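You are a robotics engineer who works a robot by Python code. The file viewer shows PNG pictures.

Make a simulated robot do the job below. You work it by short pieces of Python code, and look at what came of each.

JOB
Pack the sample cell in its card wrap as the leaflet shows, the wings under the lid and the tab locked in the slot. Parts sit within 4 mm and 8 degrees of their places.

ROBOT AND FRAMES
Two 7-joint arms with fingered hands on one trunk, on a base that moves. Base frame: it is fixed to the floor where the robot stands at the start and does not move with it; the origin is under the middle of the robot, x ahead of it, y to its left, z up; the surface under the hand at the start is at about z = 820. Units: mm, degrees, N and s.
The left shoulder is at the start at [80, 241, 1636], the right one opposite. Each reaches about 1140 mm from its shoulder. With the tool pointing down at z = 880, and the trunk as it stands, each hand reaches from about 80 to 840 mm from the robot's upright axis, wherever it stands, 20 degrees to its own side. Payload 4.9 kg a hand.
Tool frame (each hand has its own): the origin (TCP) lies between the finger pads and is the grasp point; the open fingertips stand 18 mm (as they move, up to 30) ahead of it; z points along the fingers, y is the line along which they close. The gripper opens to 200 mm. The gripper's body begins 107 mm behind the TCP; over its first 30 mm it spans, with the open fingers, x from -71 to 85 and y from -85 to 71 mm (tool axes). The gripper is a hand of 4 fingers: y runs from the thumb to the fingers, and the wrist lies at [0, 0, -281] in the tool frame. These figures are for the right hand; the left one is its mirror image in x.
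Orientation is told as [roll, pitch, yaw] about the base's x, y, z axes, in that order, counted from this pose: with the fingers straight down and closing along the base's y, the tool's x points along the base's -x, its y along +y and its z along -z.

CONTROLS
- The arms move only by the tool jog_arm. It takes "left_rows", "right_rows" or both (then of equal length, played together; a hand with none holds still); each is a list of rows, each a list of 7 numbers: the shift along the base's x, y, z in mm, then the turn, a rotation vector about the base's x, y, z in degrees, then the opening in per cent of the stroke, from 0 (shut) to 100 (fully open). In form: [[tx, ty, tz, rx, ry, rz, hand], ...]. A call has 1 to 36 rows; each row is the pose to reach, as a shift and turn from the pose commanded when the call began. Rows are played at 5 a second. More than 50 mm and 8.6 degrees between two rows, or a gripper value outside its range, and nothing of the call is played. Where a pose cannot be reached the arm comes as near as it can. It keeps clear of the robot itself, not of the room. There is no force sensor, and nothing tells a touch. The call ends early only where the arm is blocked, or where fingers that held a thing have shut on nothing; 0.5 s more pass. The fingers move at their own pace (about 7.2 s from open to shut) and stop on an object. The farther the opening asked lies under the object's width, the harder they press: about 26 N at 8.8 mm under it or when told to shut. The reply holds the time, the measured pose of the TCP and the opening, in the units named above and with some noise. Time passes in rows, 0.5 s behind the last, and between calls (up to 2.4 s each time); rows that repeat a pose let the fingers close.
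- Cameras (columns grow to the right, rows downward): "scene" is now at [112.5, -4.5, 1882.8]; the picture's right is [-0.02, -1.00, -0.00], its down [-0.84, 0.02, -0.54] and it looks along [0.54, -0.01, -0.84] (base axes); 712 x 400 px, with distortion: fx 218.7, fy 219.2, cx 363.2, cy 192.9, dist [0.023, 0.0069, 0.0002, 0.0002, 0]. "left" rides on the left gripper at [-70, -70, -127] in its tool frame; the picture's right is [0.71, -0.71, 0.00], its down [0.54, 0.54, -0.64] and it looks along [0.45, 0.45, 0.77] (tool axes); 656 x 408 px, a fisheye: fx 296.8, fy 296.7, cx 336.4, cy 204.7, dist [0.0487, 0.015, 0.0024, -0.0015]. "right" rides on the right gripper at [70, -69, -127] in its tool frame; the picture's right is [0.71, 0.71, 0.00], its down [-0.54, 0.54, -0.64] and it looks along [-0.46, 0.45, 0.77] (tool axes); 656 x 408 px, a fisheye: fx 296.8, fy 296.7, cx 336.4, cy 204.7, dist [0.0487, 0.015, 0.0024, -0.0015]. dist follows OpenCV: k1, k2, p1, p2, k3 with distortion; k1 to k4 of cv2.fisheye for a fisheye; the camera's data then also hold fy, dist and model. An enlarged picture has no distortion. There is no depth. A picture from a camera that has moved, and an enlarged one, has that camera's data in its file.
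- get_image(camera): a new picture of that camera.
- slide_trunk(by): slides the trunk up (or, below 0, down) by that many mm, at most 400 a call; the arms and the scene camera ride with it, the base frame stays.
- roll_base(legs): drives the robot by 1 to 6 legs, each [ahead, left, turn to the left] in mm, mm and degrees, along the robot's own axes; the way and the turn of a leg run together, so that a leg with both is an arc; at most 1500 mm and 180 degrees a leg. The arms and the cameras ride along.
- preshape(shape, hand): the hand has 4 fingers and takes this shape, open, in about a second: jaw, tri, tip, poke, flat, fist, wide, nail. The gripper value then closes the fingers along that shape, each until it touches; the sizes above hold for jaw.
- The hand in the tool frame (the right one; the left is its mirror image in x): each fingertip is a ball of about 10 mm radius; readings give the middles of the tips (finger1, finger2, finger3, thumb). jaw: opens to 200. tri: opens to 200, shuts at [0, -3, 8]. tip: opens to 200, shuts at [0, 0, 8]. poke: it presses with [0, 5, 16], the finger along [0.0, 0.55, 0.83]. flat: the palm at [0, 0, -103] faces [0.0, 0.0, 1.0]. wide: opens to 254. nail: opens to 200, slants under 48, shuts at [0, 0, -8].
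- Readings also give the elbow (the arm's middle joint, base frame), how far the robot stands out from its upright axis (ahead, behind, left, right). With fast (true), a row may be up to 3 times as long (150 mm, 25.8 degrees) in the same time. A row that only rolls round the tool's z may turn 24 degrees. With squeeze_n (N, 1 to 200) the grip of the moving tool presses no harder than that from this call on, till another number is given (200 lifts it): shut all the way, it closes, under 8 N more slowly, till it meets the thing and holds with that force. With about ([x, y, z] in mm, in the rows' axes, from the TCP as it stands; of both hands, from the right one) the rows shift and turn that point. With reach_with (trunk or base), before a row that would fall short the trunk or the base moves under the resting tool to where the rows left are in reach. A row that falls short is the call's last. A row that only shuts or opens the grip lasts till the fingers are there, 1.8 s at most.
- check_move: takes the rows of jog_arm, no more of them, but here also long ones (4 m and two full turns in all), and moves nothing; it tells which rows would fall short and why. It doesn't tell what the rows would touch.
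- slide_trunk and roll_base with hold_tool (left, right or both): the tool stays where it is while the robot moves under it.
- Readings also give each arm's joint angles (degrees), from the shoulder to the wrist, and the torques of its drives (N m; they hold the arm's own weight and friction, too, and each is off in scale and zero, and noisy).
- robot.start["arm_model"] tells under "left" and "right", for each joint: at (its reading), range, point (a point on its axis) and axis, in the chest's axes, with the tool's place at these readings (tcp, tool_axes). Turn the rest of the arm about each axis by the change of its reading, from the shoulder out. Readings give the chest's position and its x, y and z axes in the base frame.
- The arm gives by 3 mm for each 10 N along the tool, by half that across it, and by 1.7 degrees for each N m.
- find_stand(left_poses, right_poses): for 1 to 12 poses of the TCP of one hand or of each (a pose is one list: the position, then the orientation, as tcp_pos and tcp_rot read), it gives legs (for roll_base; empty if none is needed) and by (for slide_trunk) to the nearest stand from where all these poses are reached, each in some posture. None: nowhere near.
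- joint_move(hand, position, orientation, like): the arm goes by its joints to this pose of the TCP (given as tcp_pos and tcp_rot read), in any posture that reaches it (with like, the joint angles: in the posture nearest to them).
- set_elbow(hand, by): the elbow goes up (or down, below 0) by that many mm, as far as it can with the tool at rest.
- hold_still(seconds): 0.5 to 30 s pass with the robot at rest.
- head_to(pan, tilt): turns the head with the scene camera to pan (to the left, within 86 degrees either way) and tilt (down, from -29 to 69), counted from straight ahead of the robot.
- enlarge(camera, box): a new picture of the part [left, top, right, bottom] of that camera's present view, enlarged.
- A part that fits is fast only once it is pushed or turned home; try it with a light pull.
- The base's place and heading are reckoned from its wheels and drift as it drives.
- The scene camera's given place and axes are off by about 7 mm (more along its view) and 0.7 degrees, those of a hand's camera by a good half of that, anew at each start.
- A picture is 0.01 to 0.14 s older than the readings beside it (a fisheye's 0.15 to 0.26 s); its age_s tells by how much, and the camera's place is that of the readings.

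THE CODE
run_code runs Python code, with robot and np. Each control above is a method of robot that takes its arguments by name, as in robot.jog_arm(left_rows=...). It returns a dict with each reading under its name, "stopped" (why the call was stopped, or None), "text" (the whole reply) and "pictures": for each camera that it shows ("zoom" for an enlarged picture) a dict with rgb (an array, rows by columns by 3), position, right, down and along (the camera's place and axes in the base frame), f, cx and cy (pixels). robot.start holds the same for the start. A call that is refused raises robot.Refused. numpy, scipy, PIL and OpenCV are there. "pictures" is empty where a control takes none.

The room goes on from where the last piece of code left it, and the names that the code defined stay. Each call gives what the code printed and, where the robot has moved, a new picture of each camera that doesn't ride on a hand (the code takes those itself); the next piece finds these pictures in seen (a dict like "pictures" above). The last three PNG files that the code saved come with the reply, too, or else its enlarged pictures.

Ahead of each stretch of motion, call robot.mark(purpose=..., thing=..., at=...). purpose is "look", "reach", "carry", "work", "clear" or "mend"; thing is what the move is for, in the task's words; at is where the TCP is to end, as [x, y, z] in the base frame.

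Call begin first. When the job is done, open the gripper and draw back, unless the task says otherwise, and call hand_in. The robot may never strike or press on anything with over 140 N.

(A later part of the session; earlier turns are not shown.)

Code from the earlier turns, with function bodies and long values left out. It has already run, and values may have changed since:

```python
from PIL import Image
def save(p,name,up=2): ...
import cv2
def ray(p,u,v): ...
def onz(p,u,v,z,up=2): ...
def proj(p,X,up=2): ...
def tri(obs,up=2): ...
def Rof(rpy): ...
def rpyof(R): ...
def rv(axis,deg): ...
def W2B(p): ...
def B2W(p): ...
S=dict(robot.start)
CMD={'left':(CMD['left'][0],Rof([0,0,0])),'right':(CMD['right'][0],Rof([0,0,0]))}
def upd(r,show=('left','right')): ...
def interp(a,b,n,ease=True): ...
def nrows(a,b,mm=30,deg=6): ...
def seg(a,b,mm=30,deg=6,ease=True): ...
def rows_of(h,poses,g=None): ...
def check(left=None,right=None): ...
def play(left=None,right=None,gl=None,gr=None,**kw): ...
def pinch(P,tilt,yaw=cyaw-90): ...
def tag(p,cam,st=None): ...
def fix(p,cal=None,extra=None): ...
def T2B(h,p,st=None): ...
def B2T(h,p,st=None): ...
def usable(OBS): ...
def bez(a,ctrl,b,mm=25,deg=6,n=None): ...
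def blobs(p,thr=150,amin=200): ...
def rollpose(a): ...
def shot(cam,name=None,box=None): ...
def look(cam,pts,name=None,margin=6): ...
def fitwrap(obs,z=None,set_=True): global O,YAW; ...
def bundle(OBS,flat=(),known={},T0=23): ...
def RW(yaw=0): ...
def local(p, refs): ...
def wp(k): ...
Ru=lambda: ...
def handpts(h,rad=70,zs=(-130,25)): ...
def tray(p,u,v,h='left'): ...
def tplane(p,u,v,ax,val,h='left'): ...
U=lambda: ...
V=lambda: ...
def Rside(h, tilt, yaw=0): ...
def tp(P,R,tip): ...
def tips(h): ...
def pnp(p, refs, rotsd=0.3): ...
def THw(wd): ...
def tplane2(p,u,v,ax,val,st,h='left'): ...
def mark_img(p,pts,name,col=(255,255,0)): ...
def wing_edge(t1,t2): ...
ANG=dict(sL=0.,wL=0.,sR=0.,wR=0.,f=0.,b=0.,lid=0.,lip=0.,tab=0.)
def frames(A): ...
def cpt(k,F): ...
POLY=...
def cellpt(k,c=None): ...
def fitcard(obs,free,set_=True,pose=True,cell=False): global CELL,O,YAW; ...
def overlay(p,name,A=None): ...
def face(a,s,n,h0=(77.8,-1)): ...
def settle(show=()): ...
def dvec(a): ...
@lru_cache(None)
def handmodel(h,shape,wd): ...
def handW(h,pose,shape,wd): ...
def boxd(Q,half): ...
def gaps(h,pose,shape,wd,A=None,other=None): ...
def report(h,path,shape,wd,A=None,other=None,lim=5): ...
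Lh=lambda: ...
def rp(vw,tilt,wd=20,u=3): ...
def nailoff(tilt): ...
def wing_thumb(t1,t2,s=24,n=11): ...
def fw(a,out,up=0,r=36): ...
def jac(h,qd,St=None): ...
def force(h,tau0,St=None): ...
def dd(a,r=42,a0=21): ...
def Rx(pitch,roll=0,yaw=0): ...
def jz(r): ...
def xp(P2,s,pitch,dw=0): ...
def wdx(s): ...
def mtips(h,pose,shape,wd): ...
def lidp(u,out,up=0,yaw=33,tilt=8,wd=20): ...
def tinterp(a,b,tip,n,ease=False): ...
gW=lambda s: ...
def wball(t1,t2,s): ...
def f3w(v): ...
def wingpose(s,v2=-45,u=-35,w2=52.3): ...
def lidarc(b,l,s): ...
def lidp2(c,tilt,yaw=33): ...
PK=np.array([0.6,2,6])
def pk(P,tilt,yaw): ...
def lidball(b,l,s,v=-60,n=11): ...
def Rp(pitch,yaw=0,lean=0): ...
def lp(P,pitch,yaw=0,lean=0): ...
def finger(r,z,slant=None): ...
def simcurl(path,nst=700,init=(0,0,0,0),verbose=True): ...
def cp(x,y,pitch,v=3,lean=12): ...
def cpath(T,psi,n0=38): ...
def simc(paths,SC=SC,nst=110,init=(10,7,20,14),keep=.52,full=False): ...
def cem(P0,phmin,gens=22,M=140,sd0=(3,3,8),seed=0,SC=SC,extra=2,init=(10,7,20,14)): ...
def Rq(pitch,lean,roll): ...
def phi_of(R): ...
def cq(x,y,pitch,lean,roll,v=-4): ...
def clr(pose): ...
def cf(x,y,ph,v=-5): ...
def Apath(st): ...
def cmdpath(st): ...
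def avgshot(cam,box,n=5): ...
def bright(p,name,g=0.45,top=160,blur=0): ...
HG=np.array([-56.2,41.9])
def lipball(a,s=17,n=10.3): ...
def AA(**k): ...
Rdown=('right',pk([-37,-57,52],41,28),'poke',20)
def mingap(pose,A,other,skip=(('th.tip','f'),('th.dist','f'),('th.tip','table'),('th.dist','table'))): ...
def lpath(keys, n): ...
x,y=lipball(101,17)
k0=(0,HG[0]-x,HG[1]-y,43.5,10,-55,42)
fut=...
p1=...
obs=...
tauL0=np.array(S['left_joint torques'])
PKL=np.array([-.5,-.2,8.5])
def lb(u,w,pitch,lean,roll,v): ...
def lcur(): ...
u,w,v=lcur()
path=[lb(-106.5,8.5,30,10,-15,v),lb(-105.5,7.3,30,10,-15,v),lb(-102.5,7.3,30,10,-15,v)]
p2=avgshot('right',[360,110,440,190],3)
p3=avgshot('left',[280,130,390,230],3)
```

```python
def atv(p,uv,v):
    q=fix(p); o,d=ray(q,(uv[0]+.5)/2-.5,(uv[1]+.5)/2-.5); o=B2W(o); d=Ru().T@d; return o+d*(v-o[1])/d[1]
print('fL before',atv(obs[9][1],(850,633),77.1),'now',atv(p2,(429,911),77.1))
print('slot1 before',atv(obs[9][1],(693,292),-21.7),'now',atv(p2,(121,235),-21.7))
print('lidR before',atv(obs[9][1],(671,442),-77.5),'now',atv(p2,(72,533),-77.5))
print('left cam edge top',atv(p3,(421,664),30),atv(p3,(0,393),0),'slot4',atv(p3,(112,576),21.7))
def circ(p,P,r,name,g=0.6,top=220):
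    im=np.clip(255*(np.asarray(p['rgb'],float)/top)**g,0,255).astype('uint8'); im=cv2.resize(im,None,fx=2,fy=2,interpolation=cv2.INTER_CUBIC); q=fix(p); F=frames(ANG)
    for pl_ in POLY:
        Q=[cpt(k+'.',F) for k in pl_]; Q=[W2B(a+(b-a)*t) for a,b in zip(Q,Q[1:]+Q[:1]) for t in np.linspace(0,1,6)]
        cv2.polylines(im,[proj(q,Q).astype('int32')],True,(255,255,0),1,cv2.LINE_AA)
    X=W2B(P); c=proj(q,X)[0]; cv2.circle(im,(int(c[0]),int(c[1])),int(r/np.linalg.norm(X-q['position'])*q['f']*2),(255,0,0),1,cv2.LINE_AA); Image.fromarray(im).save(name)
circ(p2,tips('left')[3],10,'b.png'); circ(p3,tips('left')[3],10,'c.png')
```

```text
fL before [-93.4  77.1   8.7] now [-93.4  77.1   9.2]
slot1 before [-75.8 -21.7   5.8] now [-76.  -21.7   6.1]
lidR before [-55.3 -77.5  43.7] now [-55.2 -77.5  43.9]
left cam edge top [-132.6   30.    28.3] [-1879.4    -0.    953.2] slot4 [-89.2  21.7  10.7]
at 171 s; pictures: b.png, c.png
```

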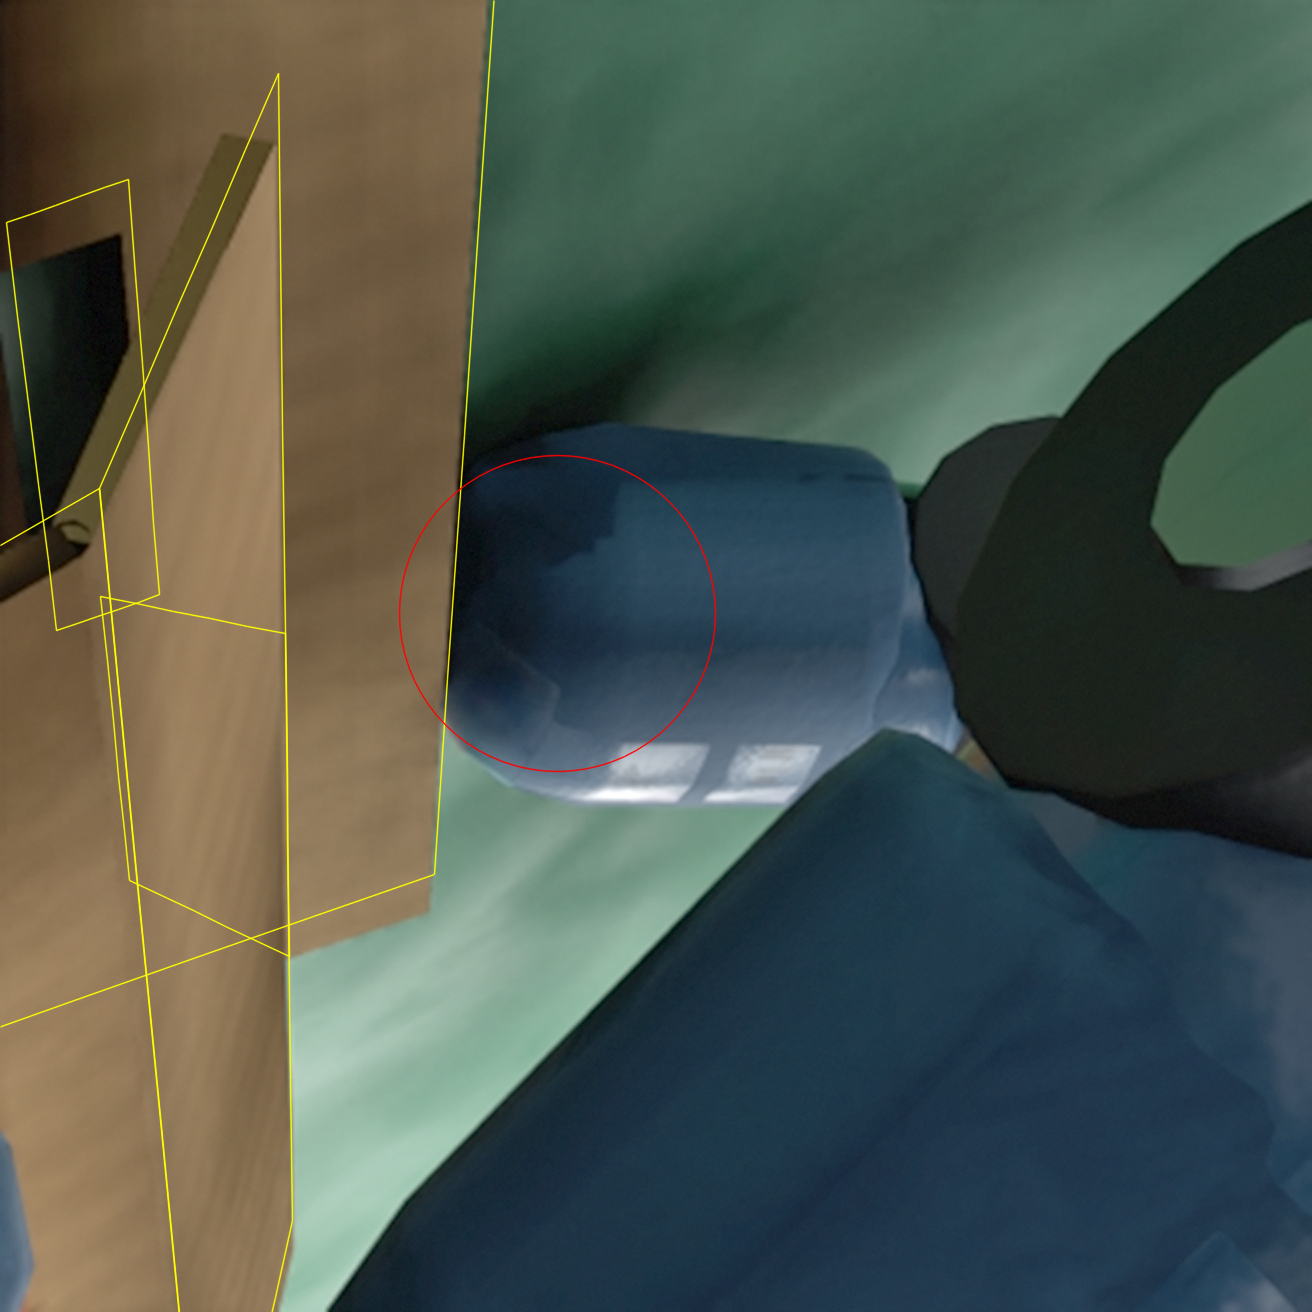

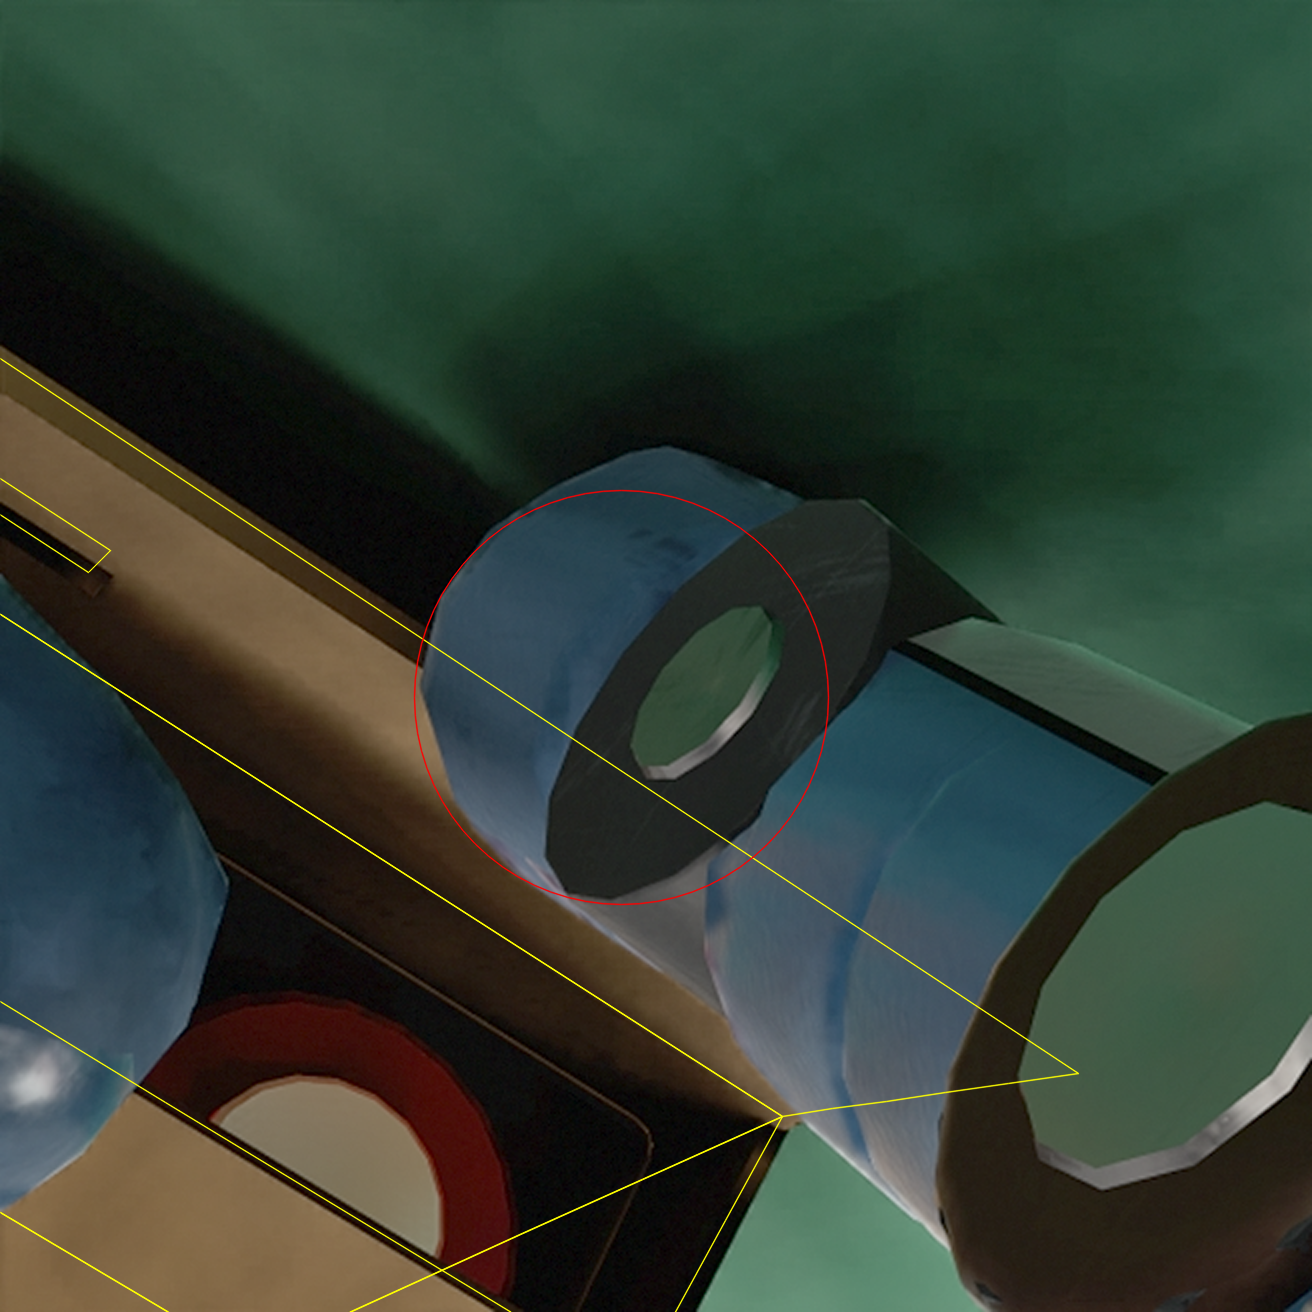

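```python
def fball(f,al,d=5.3):
    f=np.radians(f); al=np.radians(al); return -52.8-42.6*np.cos(f)-d*np.cos(al), -1+42.6*np.sin(f)-9*np.sin(al)
V0=44
ks=[(11.5,0,30),(15,4,34),(20,8,38),(26,13,43)]
path=[lb(*fball(f,al),pt,10,-15,V0) for f,al,pt in ks]; print([np.round(fball(f,al),1) for f,al,pt in ks])
robot.mark(purpose='work',thing='front wall of the card wrap',at=[float(a) for a in path[-1][0]])
play(left=path)
print(tips('left')[3],force('left',tauL0))
p2=avgshot('right',[340,100,440,200],3); p3=avgshot('left',[240,100,400,250],3)
ANG['f']=26; circ(p2,tips('left')[3],10,'b.png'); circ(p3,tips('left')[3],10,'c.png')
```

```text
[array([-99.8,   7.5]), array([-99.2,   9.4]), array([-98.1,  12.3]), array([-96.3,  15.7])]
t 172.8 stopped: None
left pos [546.7, -221.2, 843.4] rot [43.8, 0.5, -85.1] w 0.1 err [-1.2 -0.6 -1.2]
  tips [[-35.0, -0.5, -39.2], [0.0, 33.8, -37.8], [34.4, 0.1, -38.8], [0.6, 0.2, 9.2]]
  q [-20.1, -14.8, -22.8, 108.5, -34.5, -60.8, 43.3] tau [4.07, 5.82, 4.59, 13.87, -1.7, 2.26, -0.38] elbow [3.5, -13.2, 1054.8]
[-98.1  44.6  14.9] (array([ 5.5,  0.2, -1.9]), array([-0.4, -1.2, -0. , -0.4, -0.6,  0.5,  0.1]))
at 173 s; pictures: scene, b.png, c.png
```

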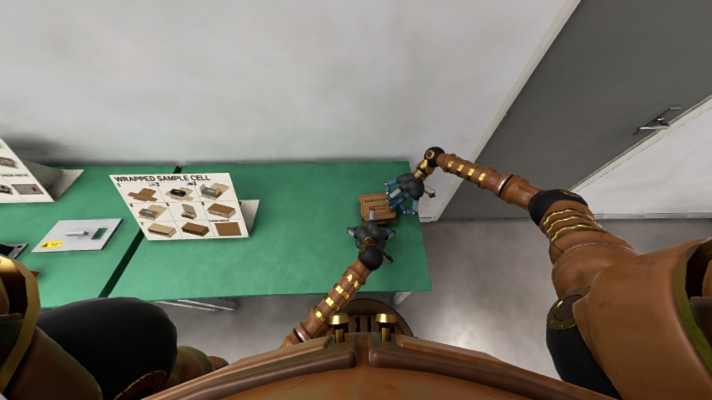

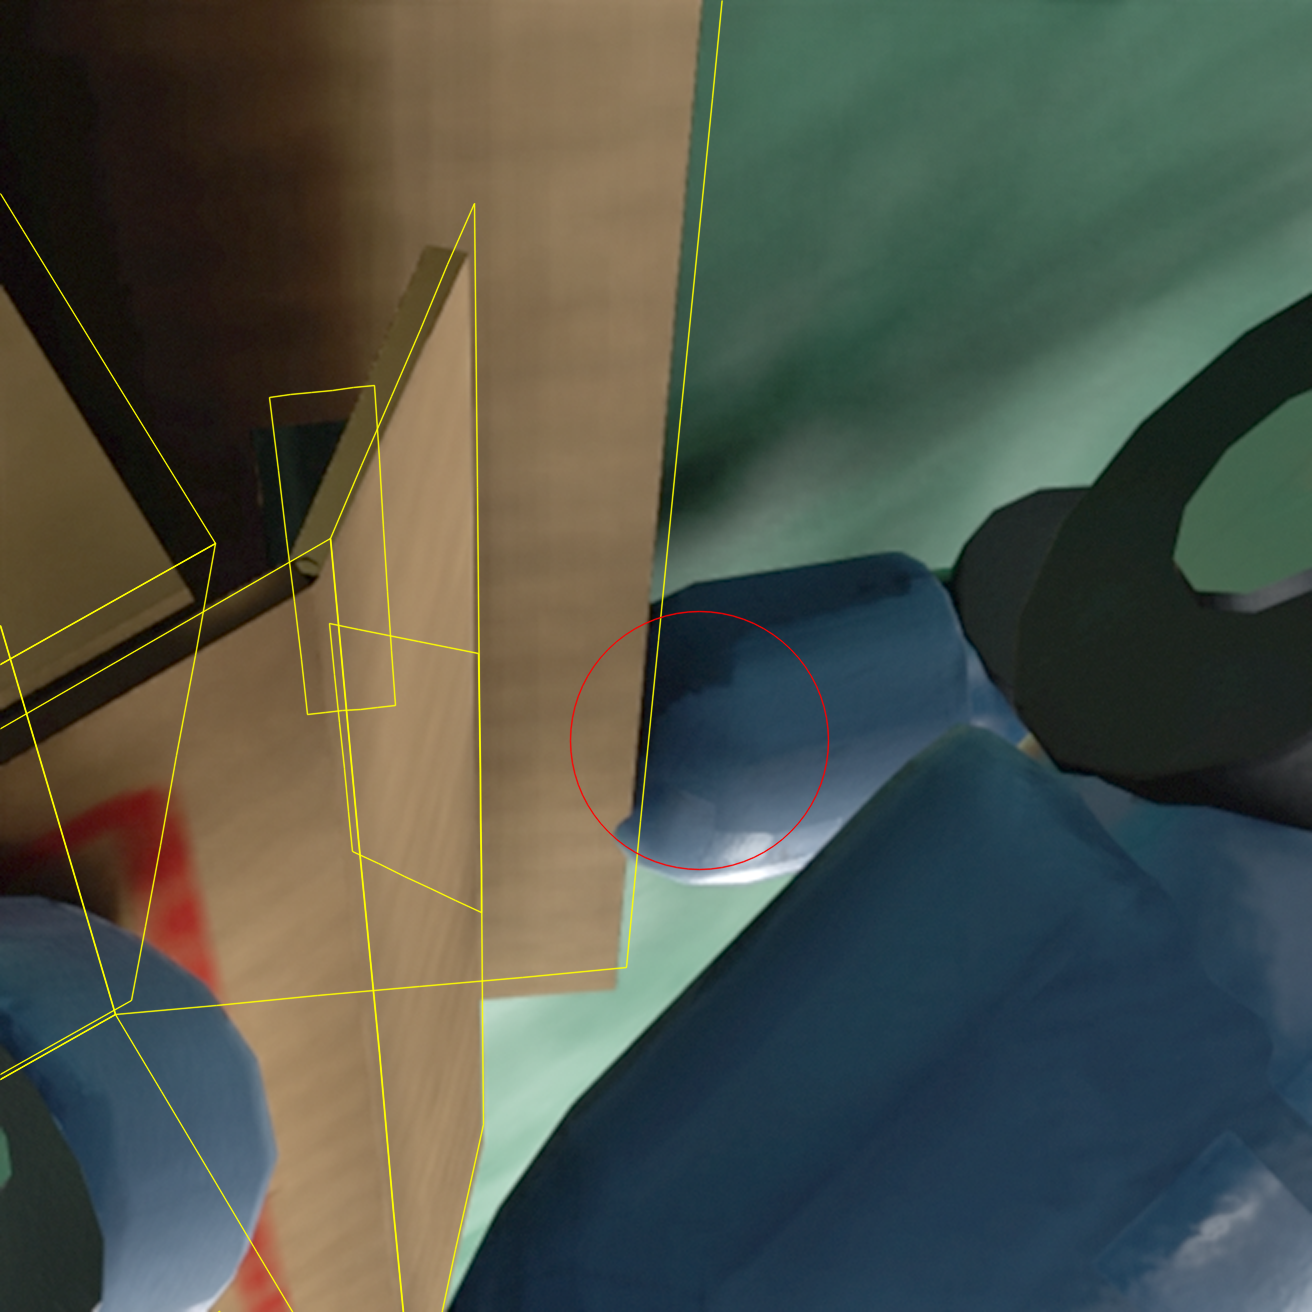

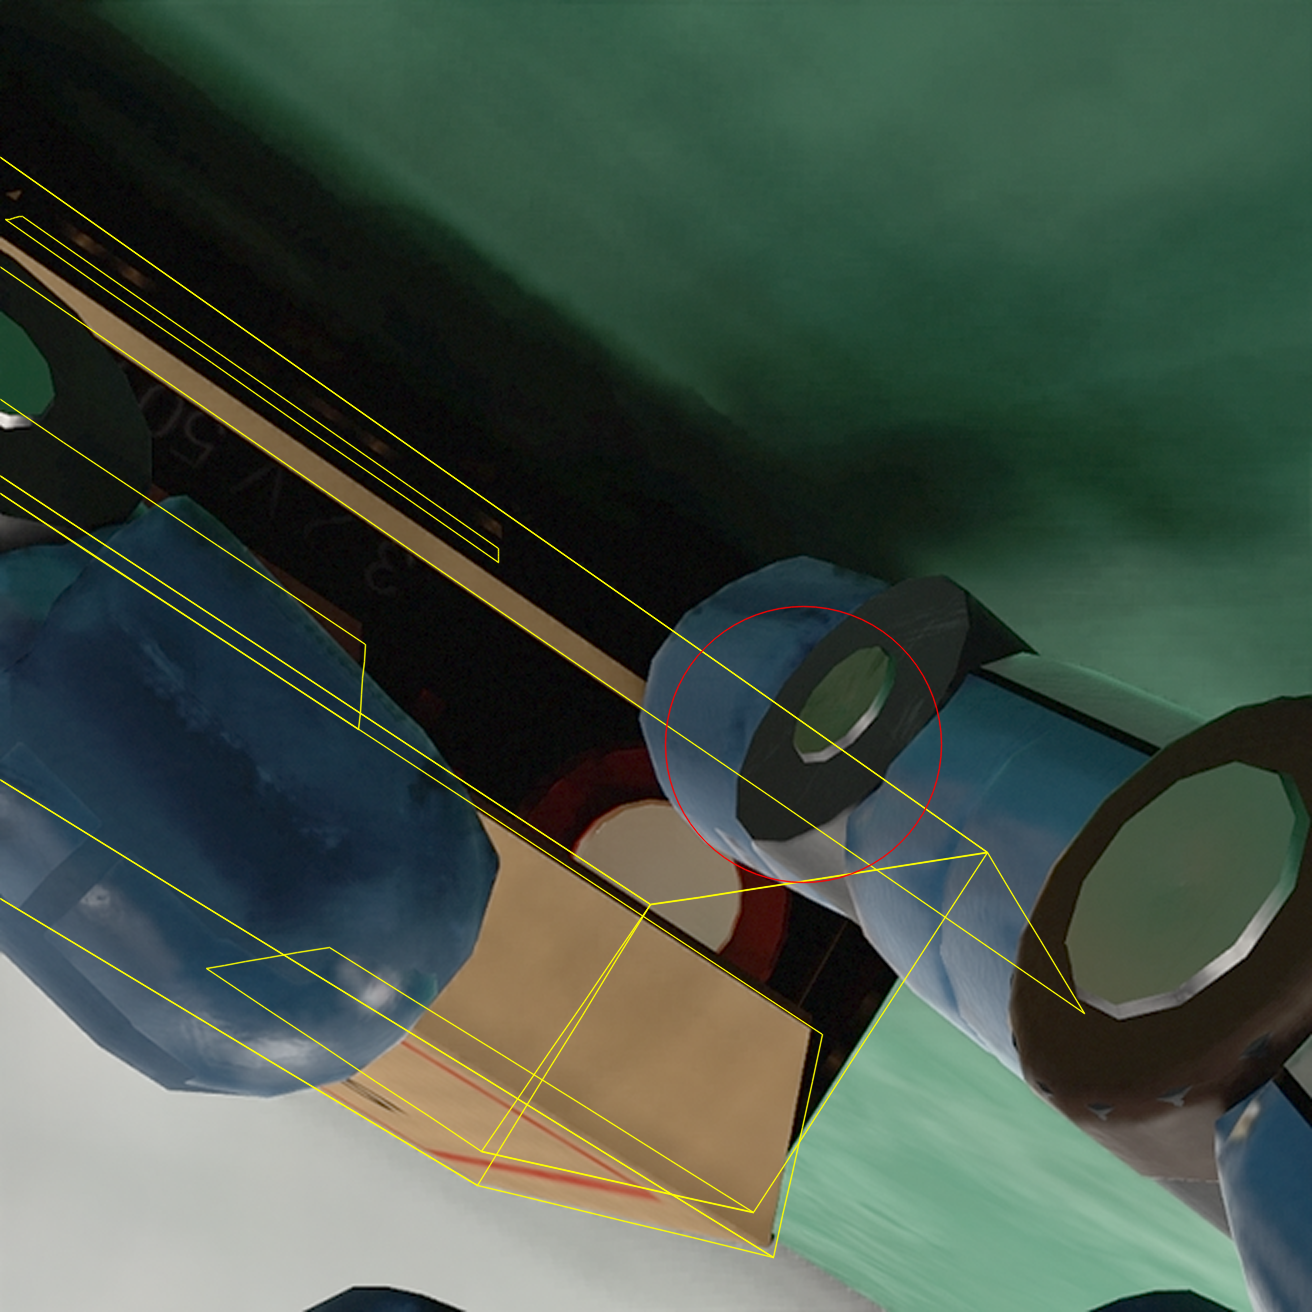

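```python
ks=[(32,17,47,5.5),(38,21,51,5.8),(44,25,55,6.0)]
path=[lb(*fball(f,al,d),pt,10,-15,V0) for f,al,pt,d in ks]; print([np.round(fball(f,al,d),1) for f,al,pt,d in ks])
report('left',path,'poke',20,AA(f=44),Rdown,lim=12)
robot.mark(purpose='work',thing='front wall of the card wrap',at=[float(a) for a in path[-1][0]])
play(left=path)
print(tips('left')[3],force('left',tauL0))
p2=avgshot('right',[320,100,440,220],3); p3=avgshot('left',[240,100,400,250],3)
ANG['f']=44; circ(p2,tips('left')[3],10,'b.png'); circ(p3,tips('left')[3],10,'c.png',g=.45)
```

```text
[array([-94.2,  18.9]), array([-91.8,  22. ]), array([-88.9,  24.8])]
left th.tip-f -3.3@2; th.dist-f 2.5@2; th.tip-lip 7.8@2
t 173.9 stopped: None
left pos [555.7, -217.1, 851.9] rot [55.5, 2.5, -82.6] w 0.1 err [ 1.9  2.  -0.6]
  tips [[-35.0, -0.5, -39.2], [0.0, 33.8, -37.8], [34.4, 0.1, -38.8], [0.1, -1.4, 8.2]]
  q [-20.5, -16.5, -25.0, 104.6, -52.4, -53.2, 57.1] tau [2.76, 4.19, 2.57, 15.04, -2.37, 1.44, -0.43] elbow [-9.6, -14.0, 1054.8]
[-88.9  46.2  24.1] (array([-2.6,  3.3,  4.7]), array([-0.3, -0.6, -0.4, -1.3, -1.2,  0.3,  0.1]))
at 174 s; pictures: scene, b.png, c.png
```

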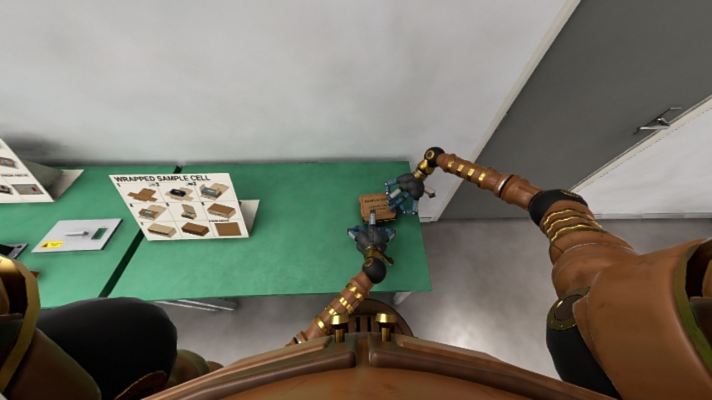

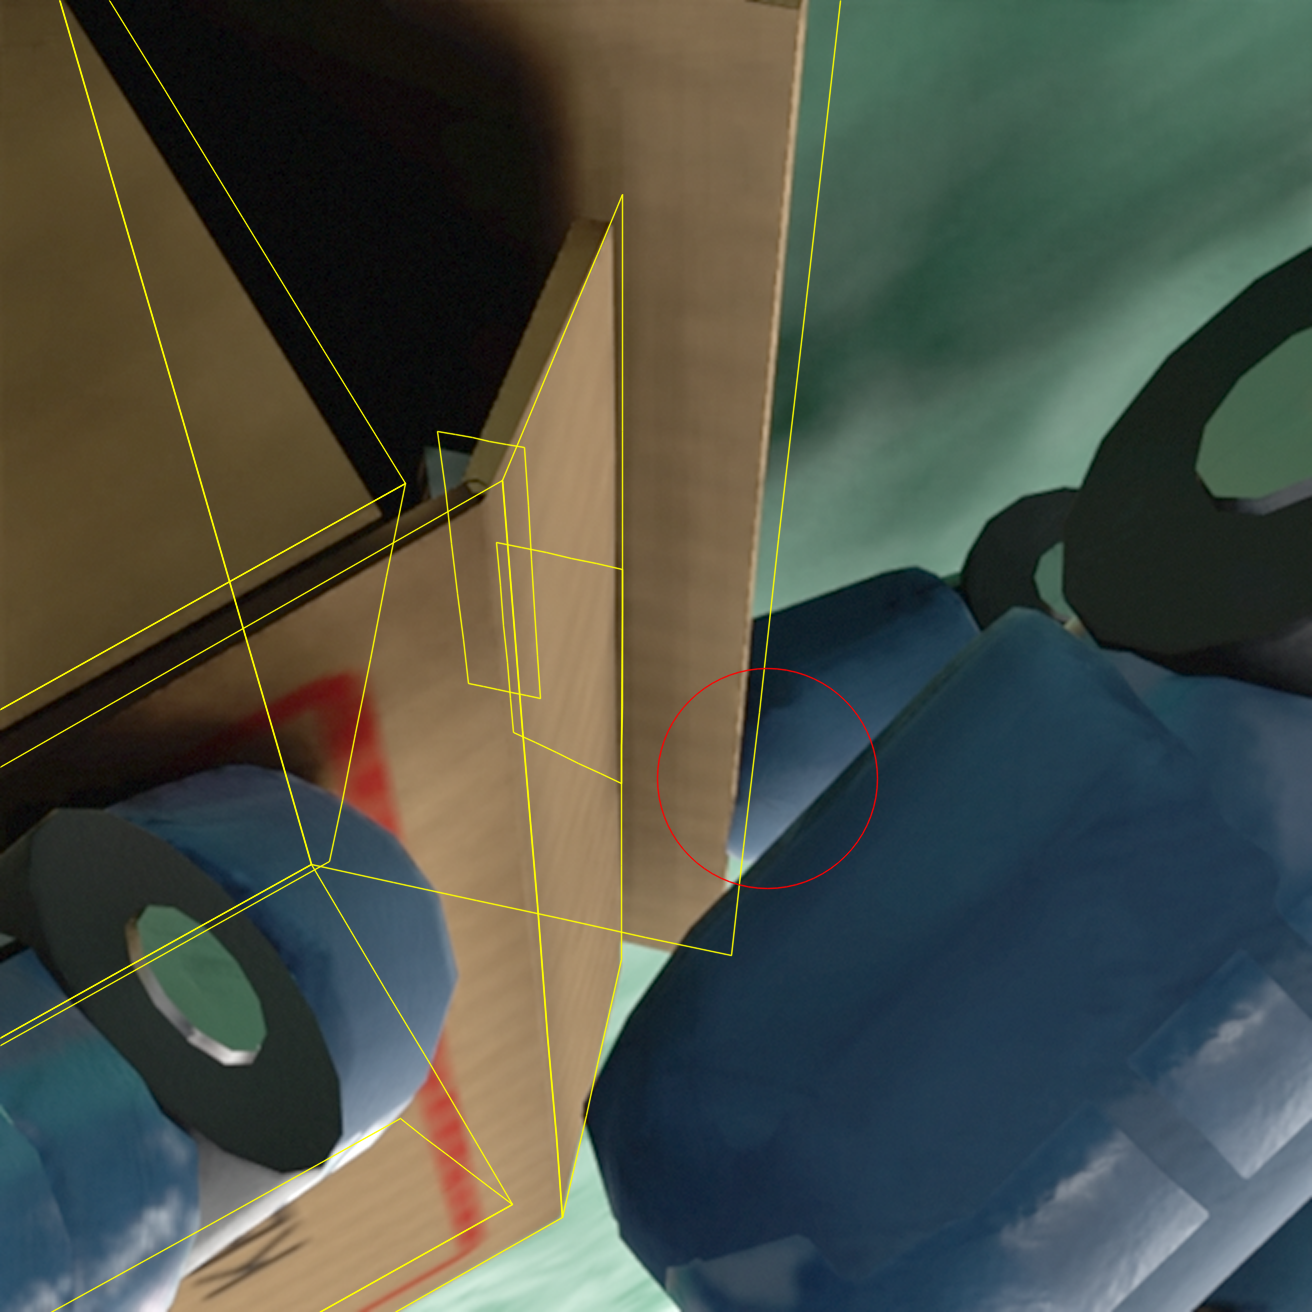

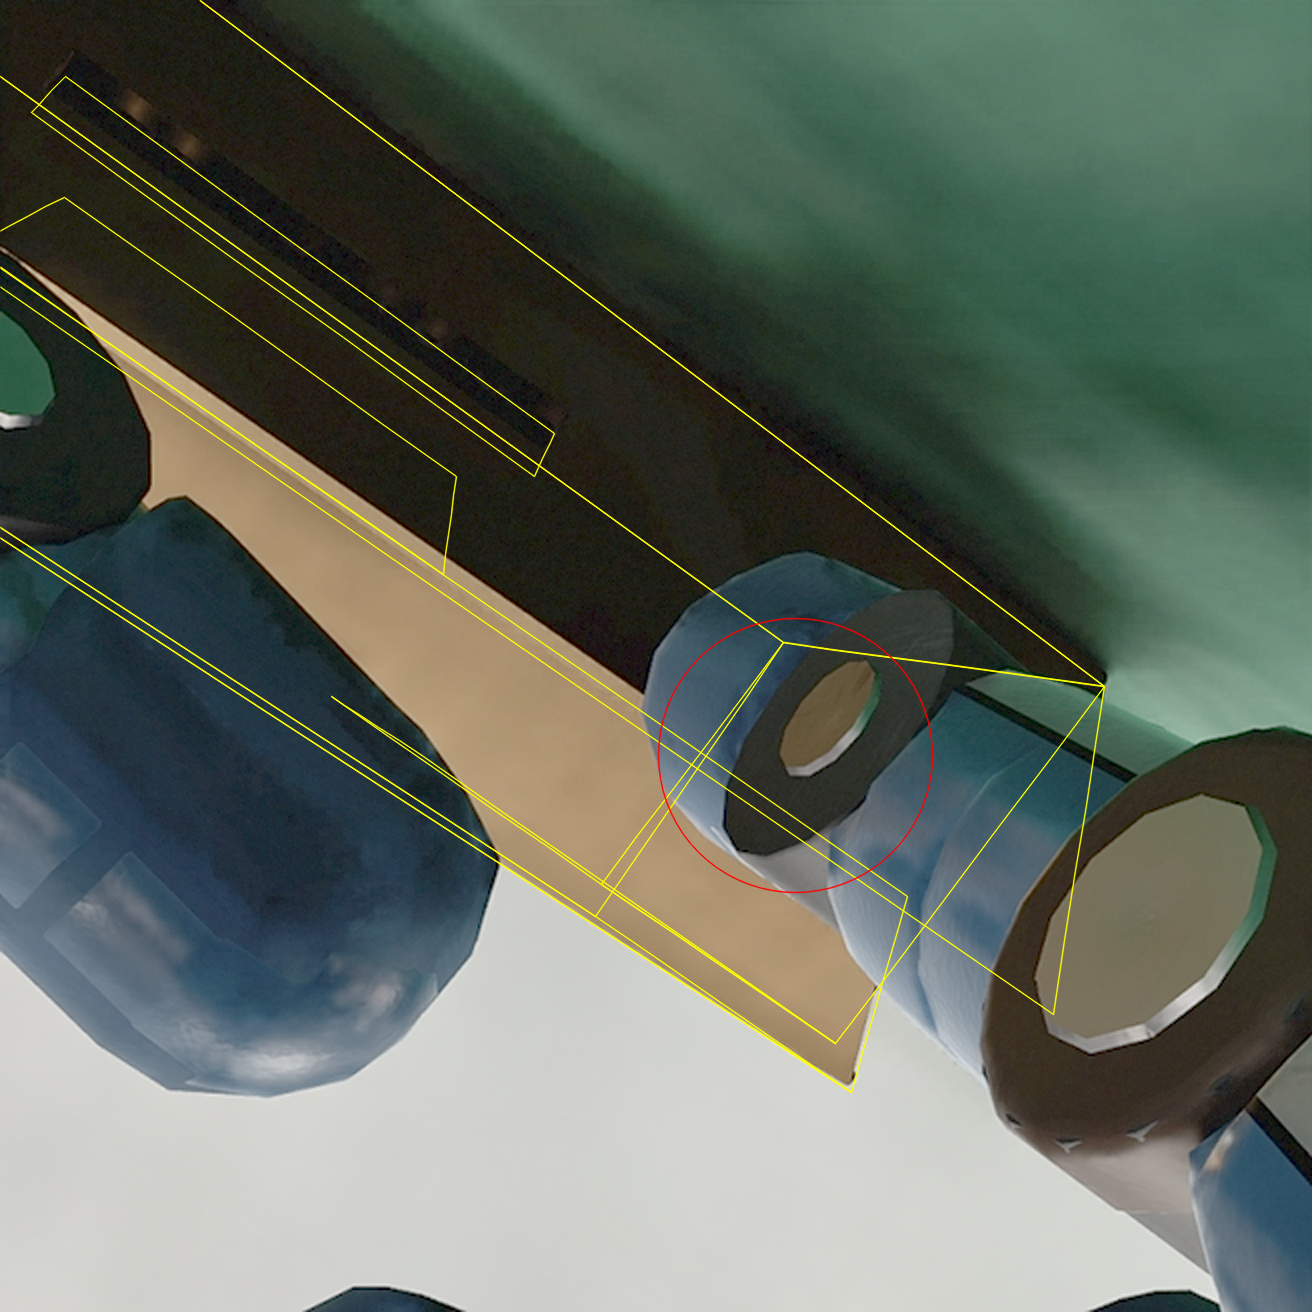

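```python
def rcur(): return B2W(CMD['right'][0]+CMD['right'][1]@PK)
print(rcur(),tips('right')[3],S['right_fingertips'][3])
RPRESS=CMD['right']
BI=np.array([-2,0,2.])
pr=[pk(lidball(88.3,91.7-e,91.7,-57.4,n=9.5)-BI,41,28) for e in(0,4,8,11.5,13)]
pl=[lb(u,w,55,10,-15,V0) for u,w in((-88.7,24.8),(-88.3,24.8),(-87.3,24.8),(-85.5,24.8),(-83.5,24.8))]
print([np.round(B2W(p[0]+p[1]@PK),1) for p in pr])
report('left',pl,'poke',20,AA(f=50,lid=78.7),[('right',p,'poke',20) for p in pr],lim=12)
robot.mark(purpose='work',thing='front wall of the card wrap',at=[float(a) for a in pl[-1][0]])
play(left=pl,right=pr)
print(tips('left')[3],tips('right')[3])
p1=avgshot('scene',[330,175,430,235],3); bright(p1,'a.png',g=0.7,top=230)
p2=avgshot('right',[280,70,440,230],3); p3=avgshot('left',[220,90,420,290],3)
ANG.update(f=52,lid=78.7); circ(p2,tips('left')[3],10,'b.png'); circ(p3,tips('left')[3],10,'c.png',g=.45)
```

```text
[-35.9 -56.4  45.2] [-36.  -56.5  52. ] [0.2, 3.1, 6.8]
[array([-35.2, -57.4,  51.7]), array([-34.3, -57.4,  58.1]), array([-32.9, -57.4,  64.3]), array([-31.4, -57.4,  69.8]), array([-30.7, -57.4,  72.1])]
left th.tip-f -5.1@4; th.dist-f 0.5@4
t 175.4 stopped: None
left pos [559.2, -216.9, 852.3] rot [55.5, 2.5, -82.6] w 0.1 err [ 0.2  0.7 -0.2]
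  tips [[-35.0, -0.5, -39.2], [0.0, 33.8, -37.8], [34.4, 0.1, -38.8], [0.2, 0.9, 6.9]]
  q [-20.5, -16.3, -24.8, 104.6, -52.1, -53.1, 56.8] tau [4.0, 3.79, 2.73, 14.07, -1.76, 1.48, -0.39] elbow [-10.8, -12.5, 1056.2]
right pos [648.4, -303.8, 897.7] rot [41.3, 0.2, 44.0] w 0.1 err [-1.7 -0.6  0.4]
  tips [[34.1, 0.4, -37.9], [0.3, 34.7, -38.0], [-34.5, -0.1, -39.0], [0.5, -6.3, 10.8]]
  q [48.4, 58.6, -102.7, 77.1, 103.5, -75.4, -99.8] tau [0.59, 23.85, 11.36, 3.99, 1.35, -0.11, 0.08] elbow [483.5, -692.6, 1257.6]
[-85.2  45.4  27.1] [-31.  -60.2  63.4]
at 176 s; pictures: scene, a.png, b.png, c.png
```

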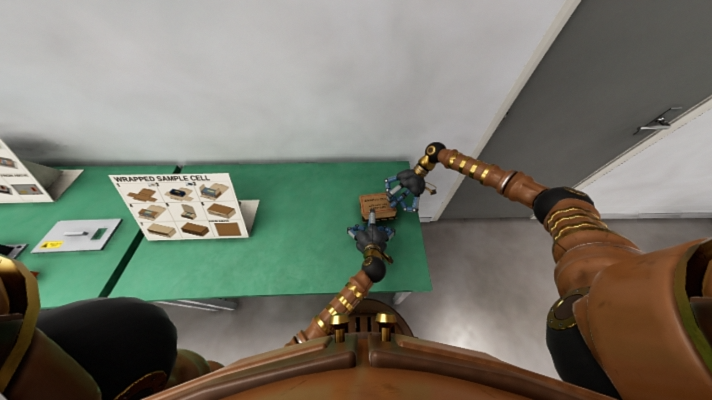

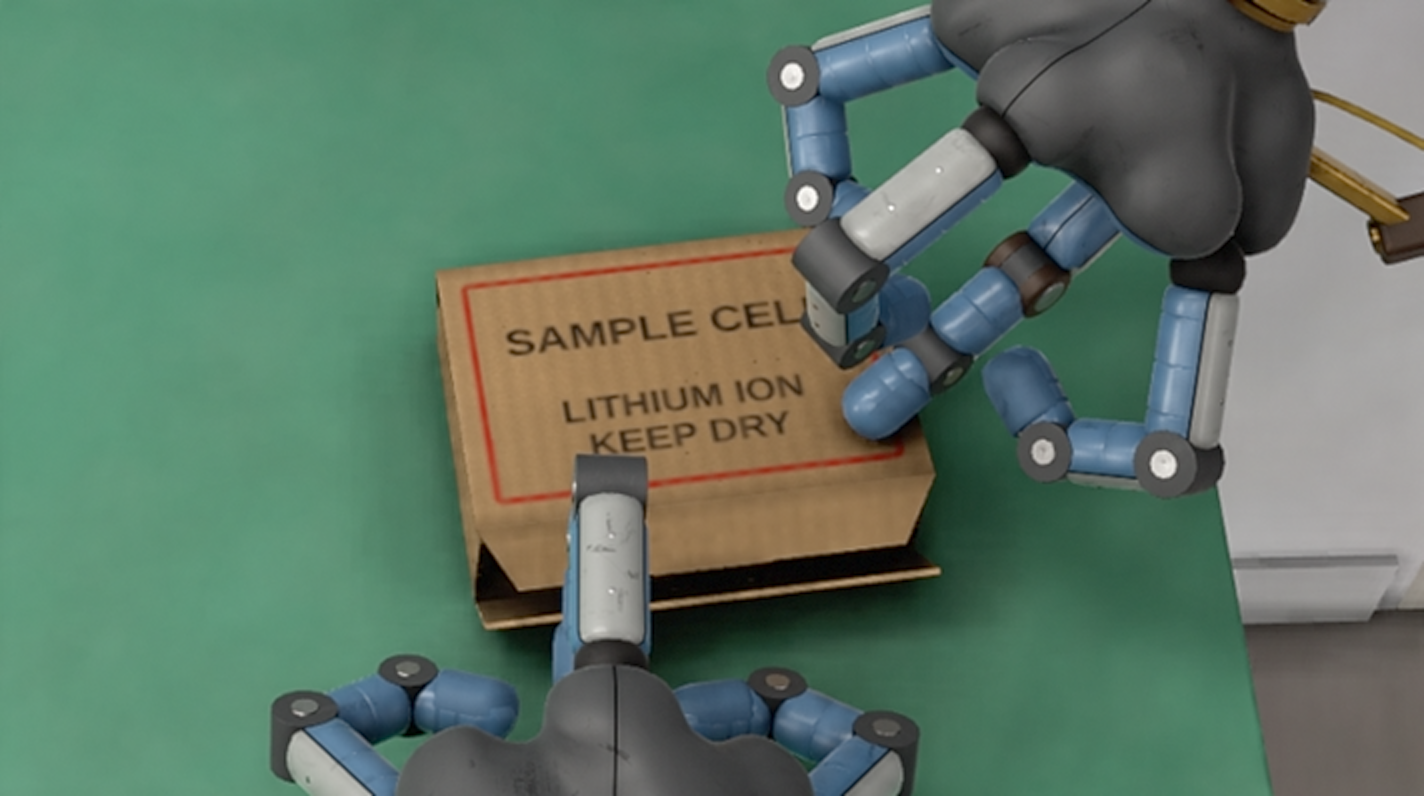

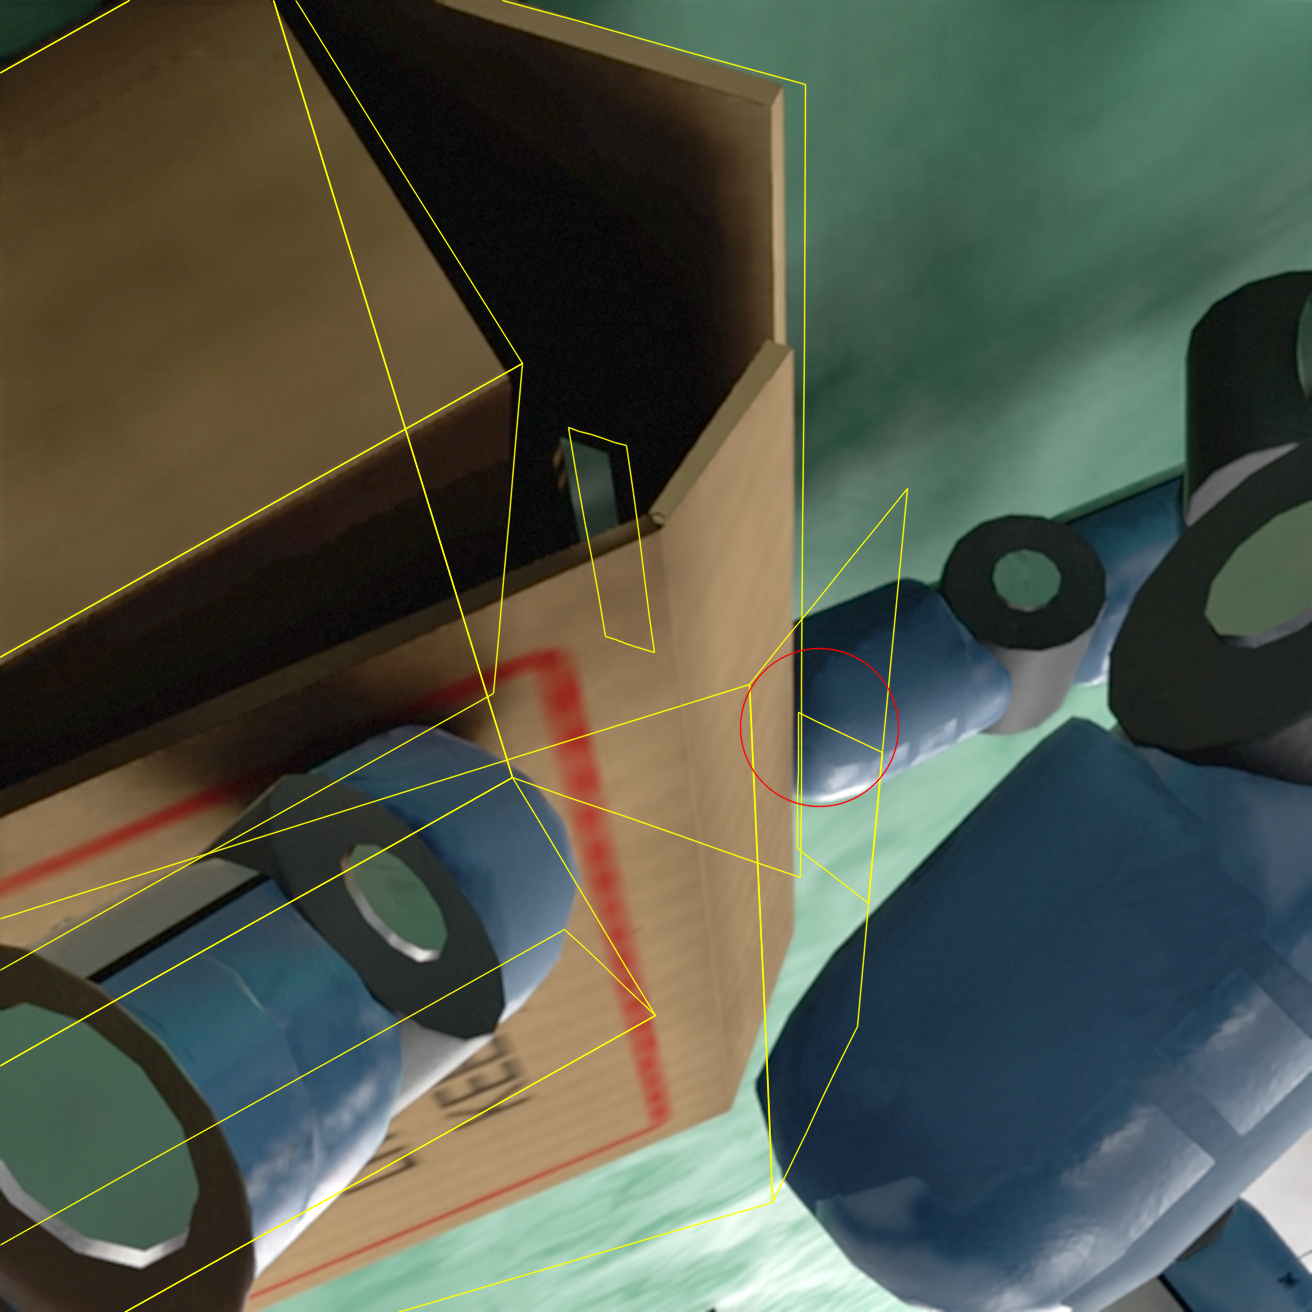

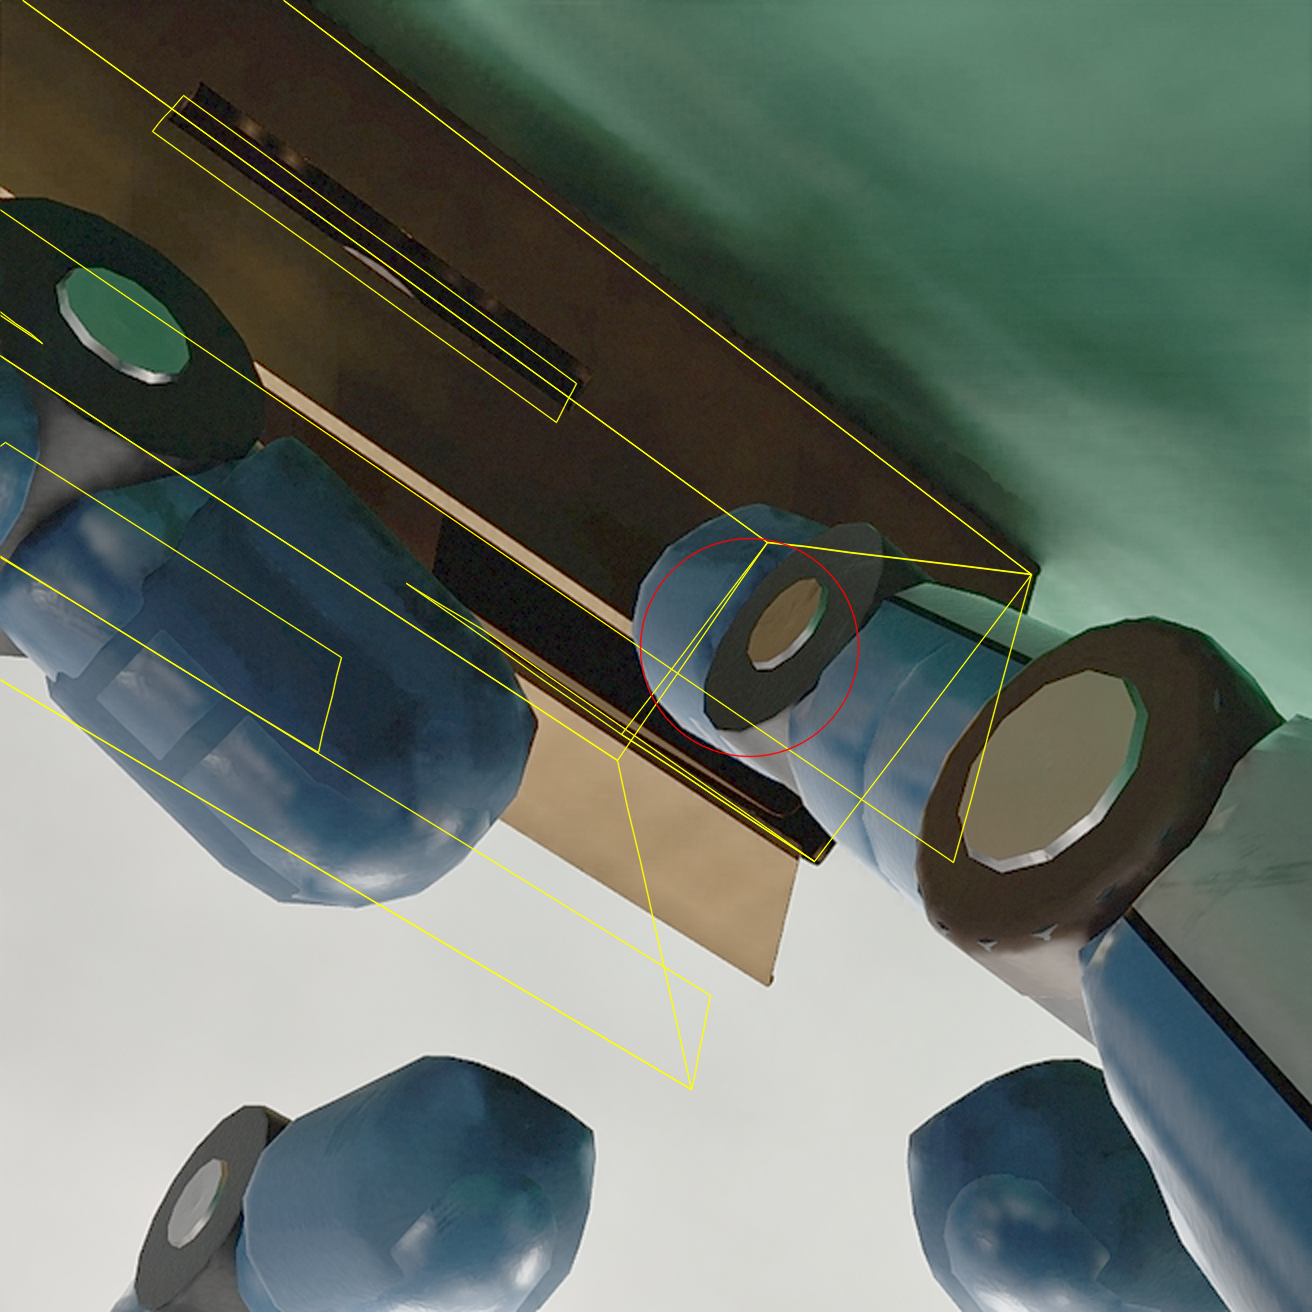

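```python
P0=rcur()
pr=[pk(P0+[du,0,dw],41,28) for du,dw in((.2,4),(.5,8),(.8,11))]
pl=[lb(u,w,55,10,-15,V0) for u,w in((-83,24.8),(-82,25),(-80,25.5),(-76.5,26),(-72,26),(-68,25),(-65,24))]
report('left',pl,'poke',20,AA(f=90,lid=78.7),('right',pr[-1],'poke',20),lim=12)
robot.mark(purpose='work',thing='front wall of the card wrap',at=[float(a) for a in pl[-1][0]])
play(left=pl,right=pr)
print(tips('left')[3],tips('right')[3])
p1=avgshot('scene',[330,175,430,235],3); bright(p1,'a.png',g=0.7,top=230)
p2=avgshot('right',[280,70,440,230],3); p3=avgshot('left',[220,90,420,290],3)
ANG.update(f=84,lid=78.7); circ(p2,tips('left')[3],10,'b.png'); circ(p3,tips('left')[3],10,'c.png',g=.45)
```

```text
left th.tip-f 3.1@6; th.dist-f 9.0@6; th.tip-cell 9.4@6; th.tip-wL 11.0@6; f2.tip-lip 11.1@6; f2.dist-lip 11.9@6
t 177.4 stopped: None
left pos [576.8, -212.3, 852.8] rot [55.5, 2.5, -82.6] w 0.1 err [-0.   0.3  1.1]
  tips [[-35.0, -0.5, -39.2], [0.0, 33.8, -37.8], [34.4, 0.1, -38.8], [0.1, -0.4, 8.0]]
  q [-19.9, -14.6, -24.0, 103.4, -50.4, -52.6, 55.5] tau [3.07, 5.24, 2.82, 13.43, -1.76, 1.49, -0.44] elbow [6.4, -15.8, 1052.7]
right pos [650.1, -304.0, 910.0] rot [41.3, 0.2, 44.0] w 0.1 err [-0.7 -1.   1.7]
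  tips [[34.1, 0.4, -37.9], [0.3, 34.7, -38.0], [-34.5, -0.1, -39.0], [0.5, -1.3, 8.4]]
  q [48.6, 59.8, -103.0, 78.3, 104.4, -75.3, -99.0] tau [0.63, 24.24, 11.15, 3.73, 1.35, -0.12, 0.09] elbow [483.6, -696.5, 1262.6]
[-66.9  44.9  25.9] [-30.4 -58.9  80.8]
at 177 s; pictures: scene, a.png, b.png, c.png
```

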